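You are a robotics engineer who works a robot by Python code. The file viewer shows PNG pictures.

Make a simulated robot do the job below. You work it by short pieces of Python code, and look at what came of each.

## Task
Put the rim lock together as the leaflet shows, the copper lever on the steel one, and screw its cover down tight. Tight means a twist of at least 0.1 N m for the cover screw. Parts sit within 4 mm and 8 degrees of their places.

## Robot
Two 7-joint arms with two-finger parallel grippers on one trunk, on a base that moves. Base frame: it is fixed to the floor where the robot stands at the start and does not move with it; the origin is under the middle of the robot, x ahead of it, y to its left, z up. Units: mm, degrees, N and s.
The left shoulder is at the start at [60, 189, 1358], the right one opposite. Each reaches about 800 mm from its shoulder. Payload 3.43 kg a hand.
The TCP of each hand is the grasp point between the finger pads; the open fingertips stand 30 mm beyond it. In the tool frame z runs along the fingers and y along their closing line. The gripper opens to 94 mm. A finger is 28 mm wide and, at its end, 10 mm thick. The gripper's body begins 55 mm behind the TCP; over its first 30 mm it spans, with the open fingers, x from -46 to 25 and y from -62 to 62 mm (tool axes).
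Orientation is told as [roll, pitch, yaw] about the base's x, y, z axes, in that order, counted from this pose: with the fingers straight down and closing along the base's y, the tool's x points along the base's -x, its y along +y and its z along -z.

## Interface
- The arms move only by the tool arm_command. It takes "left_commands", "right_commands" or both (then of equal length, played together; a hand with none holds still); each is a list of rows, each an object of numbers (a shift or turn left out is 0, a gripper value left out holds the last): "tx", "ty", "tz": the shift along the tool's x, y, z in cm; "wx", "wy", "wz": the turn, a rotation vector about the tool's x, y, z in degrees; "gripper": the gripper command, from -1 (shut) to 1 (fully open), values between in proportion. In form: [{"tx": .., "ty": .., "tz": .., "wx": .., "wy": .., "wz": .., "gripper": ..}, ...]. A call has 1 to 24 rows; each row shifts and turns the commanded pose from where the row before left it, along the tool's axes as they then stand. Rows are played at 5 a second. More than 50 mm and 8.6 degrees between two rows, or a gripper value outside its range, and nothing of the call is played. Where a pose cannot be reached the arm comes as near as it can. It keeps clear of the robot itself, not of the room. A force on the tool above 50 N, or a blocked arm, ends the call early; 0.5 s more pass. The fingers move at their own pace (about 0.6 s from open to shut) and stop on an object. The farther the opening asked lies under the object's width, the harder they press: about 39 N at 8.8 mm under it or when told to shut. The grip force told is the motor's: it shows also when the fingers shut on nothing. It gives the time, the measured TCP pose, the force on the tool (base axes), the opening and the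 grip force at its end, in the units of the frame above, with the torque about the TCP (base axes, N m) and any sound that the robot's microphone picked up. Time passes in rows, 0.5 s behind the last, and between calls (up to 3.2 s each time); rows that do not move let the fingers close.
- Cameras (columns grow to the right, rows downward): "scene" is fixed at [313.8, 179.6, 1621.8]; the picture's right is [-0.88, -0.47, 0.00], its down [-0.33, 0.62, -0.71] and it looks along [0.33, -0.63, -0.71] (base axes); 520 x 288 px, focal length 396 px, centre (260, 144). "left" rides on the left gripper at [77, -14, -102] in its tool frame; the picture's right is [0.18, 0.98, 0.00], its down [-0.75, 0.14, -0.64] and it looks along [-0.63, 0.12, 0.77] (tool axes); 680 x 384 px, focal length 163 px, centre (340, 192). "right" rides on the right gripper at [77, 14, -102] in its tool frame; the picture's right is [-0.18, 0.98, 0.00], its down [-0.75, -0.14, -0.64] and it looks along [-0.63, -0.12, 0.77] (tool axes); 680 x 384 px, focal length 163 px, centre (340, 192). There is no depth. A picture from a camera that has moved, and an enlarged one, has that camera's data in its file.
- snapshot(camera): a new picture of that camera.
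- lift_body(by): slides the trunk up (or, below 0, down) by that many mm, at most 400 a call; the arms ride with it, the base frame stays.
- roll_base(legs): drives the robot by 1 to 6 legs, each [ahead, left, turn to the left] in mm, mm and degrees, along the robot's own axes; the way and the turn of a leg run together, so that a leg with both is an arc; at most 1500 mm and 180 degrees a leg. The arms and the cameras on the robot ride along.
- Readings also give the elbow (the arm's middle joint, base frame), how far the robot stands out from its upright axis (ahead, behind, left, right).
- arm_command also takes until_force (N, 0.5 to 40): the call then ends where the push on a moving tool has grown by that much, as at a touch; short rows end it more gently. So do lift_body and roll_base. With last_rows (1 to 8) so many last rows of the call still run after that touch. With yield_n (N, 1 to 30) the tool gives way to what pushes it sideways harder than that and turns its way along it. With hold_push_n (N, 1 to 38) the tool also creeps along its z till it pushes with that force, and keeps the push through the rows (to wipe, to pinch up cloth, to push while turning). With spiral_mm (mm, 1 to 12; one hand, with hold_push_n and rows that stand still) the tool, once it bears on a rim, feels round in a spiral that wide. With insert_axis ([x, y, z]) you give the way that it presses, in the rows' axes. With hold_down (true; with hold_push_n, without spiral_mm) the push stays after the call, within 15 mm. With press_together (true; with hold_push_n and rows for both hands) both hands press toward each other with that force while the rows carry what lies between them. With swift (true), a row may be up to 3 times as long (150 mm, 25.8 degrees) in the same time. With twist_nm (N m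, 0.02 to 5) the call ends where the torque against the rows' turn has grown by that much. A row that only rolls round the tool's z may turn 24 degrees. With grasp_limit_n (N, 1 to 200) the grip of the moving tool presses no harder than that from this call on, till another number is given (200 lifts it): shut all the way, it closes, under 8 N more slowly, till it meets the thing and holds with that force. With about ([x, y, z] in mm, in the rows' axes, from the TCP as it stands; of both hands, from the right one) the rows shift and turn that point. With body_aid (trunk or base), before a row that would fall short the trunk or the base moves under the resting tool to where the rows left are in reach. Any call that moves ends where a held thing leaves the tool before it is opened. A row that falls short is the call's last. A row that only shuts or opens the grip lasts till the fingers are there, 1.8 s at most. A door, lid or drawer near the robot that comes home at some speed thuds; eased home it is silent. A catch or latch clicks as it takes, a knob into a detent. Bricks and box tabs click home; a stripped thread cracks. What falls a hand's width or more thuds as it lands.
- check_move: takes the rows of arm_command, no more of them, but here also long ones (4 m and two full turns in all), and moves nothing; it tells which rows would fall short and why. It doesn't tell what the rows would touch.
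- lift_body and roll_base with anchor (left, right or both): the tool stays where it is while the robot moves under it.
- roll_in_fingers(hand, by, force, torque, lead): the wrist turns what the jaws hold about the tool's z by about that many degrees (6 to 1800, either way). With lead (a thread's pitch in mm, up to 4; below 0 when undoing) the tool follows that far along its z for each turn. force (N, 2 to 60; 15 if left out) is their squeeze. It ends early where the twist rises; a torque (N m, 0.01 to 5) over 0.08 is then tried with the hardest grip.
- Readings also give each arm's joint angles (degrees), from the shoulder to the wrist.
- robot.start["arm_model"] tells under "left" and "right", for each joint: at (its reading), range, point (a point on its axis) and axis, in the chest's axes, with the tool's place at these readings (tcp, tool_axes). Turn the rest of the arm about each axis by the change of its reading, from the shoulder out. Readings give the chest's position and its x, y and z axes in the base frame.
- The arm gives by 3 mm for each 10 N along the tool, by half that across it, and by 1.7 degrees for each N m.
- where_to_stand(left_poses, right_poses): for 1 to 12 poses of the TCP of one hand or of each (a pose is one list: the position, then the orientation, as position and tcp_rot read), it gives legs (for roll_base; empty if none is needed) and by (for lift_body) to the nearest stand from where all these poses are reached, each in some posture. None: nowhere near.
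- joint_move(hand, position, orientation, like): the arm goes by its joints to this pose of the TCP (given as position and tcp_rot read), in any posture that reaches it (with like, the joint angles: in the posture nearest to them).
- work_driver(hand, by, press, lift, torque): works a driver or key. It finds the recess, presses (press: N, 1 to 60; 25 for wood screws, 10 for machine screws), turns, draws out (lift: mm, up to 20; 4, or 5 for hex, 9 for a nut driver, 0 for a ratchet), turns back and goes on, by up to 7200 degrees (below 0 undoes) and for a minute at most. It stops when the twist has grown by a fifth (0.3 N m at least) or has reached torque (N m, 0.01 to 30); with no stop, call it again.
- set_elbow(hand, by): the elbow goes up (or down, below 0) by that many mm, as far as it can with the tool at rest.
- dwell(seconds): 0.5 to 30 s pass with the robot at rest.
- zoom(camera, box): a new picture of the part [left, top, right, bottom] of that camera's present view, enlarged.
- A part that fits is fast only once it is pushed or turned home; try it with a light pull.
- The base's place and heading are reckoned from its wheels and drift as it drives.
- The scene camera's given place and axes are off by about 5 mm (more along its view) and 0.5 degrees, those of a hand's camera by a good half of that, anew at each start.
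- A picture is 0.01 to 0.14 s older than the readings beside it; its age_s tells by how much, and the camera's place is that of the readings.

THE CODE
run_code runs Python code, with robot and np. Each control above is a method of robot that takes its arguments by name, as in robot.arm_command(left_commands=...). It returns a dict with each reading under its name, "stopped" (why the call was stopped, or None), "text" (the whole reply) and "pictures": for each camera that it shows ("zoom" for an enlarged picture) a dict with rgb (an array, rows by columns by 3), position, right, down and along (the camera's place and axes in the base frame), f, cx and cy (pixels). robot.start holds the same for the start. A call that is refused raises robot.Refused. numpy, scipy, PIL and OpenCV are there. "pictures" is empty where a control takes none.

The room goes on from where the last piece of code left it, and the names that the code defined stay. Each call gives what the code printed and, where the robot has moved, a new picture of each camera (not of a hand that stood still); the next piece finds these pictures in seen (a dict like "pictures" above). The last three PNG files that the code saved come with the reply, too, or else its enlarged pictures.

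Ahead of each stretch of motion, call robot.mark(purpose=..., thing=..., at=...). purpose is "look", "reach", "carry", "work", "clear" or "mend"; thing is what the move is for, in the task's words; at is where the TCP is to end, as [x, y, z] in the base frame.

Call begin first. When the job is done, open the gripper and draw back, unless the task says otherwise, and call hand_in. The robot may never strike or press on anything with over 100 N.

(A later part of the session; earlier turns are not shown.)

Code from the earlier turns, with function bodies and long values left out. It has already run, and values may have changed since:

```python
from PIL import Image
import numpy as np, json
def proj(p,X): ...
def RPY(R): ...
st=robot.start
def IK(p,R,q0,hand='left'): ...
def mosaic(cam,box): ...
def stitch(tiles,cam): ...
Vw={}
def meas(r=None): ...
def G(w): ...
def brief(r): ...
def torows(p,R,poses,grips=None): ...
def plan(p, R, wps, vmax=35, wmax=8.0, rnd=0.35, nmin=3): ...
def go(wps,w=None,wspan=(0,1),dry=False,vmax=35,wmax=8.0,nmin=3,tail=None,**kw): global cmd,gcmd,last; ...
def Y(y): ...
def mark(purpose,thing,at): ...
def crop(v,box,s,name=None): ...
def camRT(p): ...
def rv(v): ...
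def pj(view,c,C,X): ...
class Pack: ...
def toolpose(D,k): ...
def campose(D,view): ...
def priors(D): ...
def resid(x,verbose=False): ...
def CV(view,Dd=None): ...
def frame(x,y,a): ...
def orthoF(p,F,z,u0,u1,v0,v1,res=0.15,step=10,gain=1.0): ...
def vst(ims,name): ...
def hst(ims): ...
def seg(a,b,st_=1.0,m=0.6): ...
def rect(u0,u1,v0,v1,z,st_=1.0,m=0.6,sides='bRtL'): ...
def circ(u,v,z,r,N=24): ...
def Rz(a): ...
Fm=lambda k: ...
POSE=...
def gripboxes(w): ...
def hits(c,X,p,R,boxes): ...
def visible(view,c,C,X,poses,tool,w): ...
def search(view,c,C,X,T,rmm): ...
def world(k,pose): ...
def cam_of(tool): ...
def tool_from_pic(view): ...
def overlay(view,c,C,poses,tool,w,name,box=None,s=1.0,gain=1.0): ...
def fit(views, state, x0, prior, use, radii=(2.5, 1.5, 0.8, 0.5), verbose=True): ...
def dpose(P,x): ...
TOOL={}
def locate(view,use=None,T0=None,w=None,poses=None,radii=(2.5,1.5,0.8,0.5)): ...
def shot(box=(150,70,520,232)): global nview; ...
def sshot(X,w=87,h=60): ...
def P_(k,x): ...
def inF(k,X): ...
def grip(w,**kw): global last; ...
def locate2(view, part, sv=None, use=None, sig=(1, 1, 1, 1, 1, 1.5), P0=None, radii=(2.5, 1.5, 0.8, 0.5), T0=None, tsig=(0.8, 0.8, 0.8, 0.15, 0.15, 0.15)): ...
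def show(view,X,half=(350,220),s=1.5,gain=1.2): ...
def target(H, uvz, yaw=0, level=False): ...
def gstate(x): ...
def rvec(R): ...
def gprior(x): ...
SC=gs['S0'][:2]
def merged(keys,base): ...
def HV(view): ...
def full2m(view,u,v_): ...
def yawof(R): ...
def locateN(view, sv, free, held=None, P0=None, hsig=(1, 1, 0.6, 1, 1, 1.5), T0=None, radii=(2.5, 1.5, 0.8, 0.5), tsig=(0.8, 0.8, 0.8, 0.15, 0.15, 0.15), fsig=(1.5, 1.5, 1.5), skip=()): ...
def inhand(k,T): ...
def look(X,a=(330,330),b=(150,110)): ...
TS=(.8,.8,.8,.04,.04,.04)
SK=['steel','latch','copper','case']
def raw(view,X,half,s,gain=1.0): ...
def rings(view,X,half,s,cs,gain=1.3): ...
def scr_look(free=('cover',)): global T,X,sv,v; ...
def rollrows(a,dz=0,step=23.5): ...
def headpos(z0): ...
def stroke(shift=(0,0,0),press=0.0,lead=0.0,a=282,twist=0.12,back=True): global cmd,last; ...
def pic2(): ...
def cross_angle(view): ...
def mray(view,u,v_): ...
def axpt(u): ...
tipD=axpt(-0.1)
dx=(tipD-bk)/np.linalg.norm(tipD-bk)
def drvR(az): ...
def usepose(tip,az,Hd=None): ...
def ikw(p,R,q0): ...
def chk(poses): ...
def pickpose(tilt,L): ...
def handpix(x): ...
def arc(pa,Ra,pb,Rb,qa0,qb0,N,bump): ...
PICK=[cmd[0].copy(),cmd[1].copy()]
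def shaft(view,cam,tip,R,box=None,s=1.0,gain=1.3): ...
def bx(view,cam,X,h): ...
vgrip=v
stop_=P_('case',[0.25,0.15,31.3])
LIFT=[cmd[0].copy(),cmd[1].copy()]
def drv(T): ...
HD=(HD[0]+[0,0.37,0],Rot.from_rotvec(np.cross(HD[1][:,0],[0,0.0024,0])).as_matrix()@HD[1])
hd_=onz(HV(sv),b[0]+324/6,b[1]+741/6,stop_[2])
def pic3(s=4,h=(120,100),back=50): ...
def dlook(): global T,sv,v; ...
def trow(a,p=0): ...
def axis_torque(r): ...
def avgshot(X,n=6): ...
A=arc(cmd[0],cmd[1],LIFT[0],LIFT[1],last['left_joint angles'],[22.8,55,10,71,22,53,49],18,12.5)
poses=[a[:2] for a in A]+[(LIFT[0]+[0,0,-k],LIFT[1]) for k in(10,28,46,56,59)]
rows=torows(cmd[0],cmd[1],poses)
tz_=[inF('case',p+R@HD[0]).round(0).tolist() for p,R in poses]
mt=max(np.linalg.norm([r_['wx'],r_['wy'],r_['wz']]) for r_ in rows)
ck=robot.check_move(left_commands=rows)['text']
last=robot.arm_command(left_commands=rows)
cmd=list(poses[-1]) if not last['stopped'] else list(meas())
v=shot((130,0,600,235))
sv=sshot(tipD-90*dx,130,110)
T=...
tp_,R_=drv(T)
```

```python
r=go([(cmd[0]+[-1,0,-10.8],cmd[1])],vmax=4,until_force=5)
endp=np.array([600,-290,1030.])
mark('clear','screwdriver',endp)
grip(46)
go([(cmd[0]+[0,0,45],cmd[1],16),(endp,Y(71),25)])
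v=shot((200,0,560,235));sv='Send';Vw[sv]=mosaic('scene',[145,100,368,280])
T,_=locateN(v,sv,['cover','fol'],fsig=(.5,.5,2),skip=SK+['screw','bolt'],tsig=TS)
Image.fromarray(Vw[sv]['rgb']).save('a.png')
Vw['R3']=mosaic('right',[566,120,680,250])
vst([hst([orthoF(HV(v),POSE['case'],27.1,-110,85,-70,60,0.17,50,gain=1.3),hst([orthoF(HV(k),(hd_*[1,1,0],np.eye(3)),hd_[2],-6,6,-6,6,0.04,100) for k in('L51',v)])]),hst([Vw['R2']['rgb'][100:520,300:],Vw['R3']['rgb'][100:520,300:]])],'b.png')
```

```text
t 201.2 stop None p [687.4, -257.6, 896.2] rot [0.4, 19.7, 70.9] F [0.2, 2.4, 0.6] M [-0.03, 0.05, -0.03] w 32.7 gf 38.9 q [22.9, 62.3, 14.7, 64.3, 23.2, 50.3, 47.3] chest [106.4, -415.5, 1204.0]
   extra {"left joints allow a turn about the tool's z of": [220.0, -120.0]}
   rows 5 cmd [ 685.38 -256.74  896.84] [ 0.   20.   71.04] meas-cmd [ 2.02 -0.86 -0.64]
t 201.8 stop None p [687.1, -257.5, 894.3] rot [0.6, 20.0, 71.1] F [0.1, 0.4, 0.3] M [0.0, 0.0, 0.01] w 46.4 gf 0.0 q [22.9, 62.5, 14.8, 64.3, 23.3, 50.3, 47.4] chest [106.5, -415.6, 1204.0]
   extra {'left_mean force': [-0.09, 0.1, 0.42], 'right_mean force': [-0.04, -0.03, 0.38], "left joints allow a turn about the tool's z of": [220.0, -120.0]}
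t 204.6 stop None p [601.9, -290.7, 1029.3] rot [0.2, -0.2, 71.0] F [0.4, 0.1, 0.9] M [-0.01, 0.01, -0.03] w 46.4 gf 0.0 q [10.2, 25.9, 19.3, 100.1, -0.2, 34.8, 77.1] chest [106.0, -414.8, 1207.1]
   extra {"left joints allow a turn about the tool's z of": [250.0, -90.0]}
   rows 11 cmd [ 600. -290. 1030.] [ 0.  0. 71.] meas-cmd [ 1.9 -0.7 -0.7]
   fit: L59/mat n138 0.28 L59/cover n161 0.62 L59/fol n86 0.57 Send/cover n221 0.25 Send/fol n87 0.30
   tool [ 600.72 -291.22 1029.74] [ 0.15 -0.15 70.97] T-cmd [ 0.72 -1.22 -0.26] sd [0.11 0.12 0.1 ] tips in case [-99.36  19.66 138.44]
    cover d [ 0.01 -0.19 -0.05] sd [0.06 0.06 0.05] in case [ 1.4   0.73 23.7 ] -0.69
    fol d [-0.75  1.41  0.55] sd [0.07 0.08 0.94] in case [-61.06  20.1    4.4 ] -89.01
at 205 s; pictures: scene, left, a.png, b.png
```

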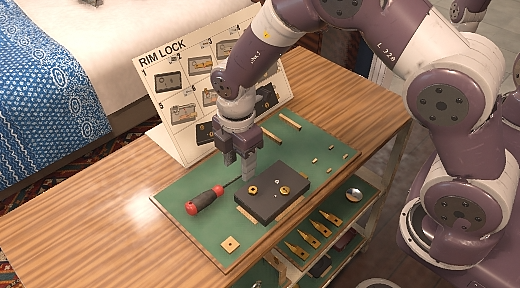

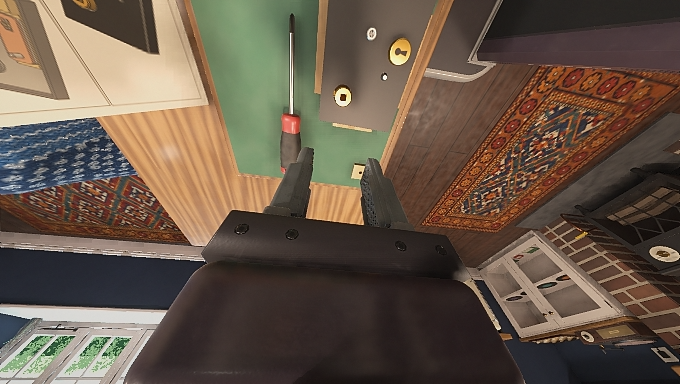

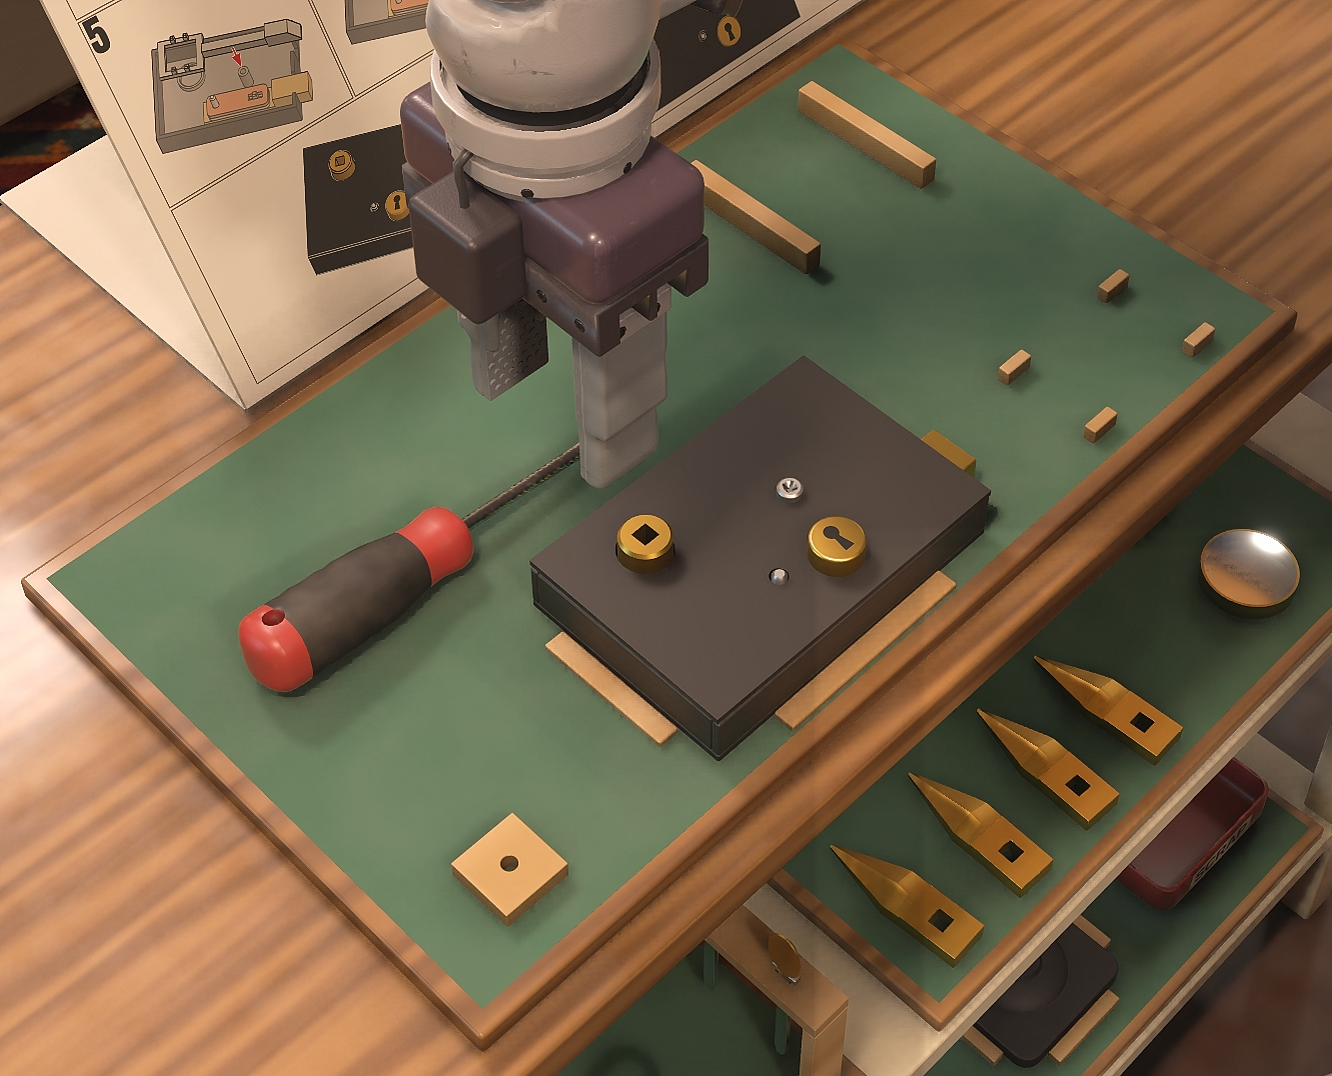

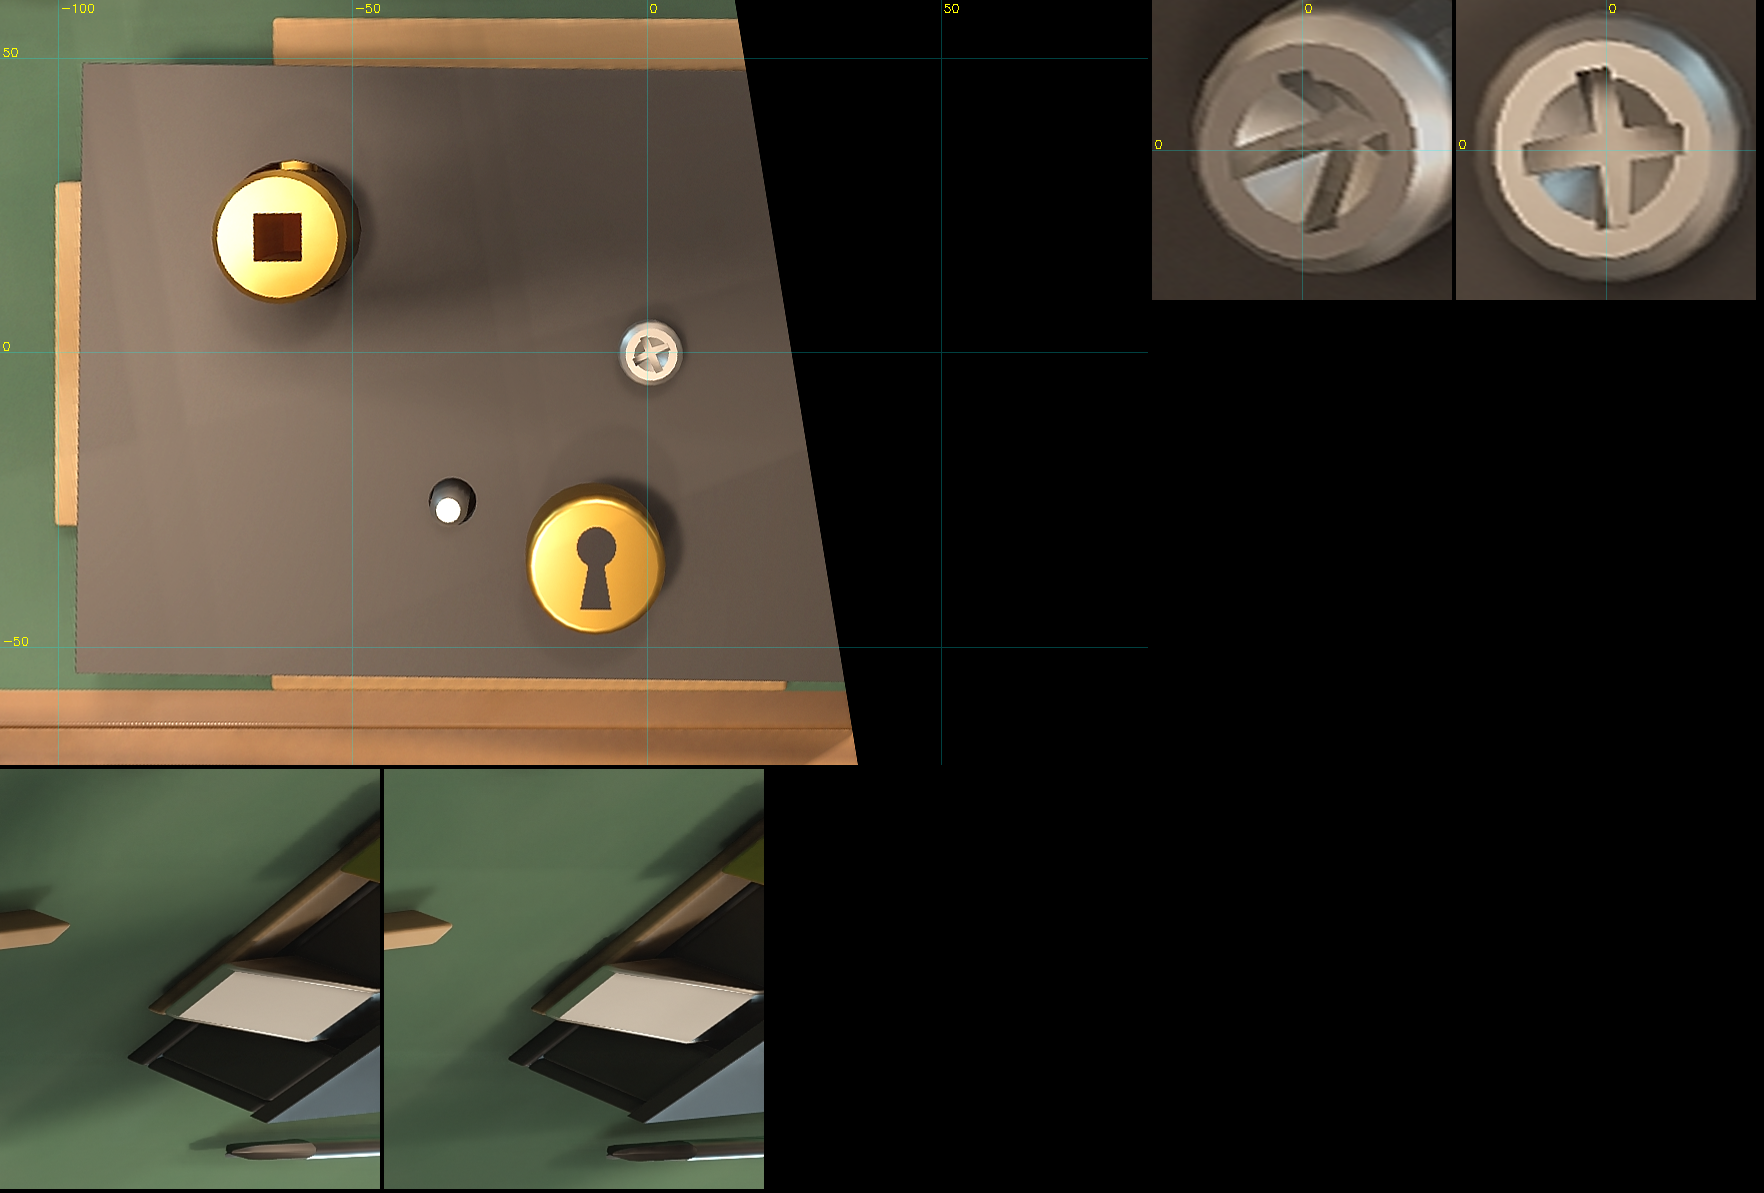

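Request:
hand_in()

```text
Handed in.
```

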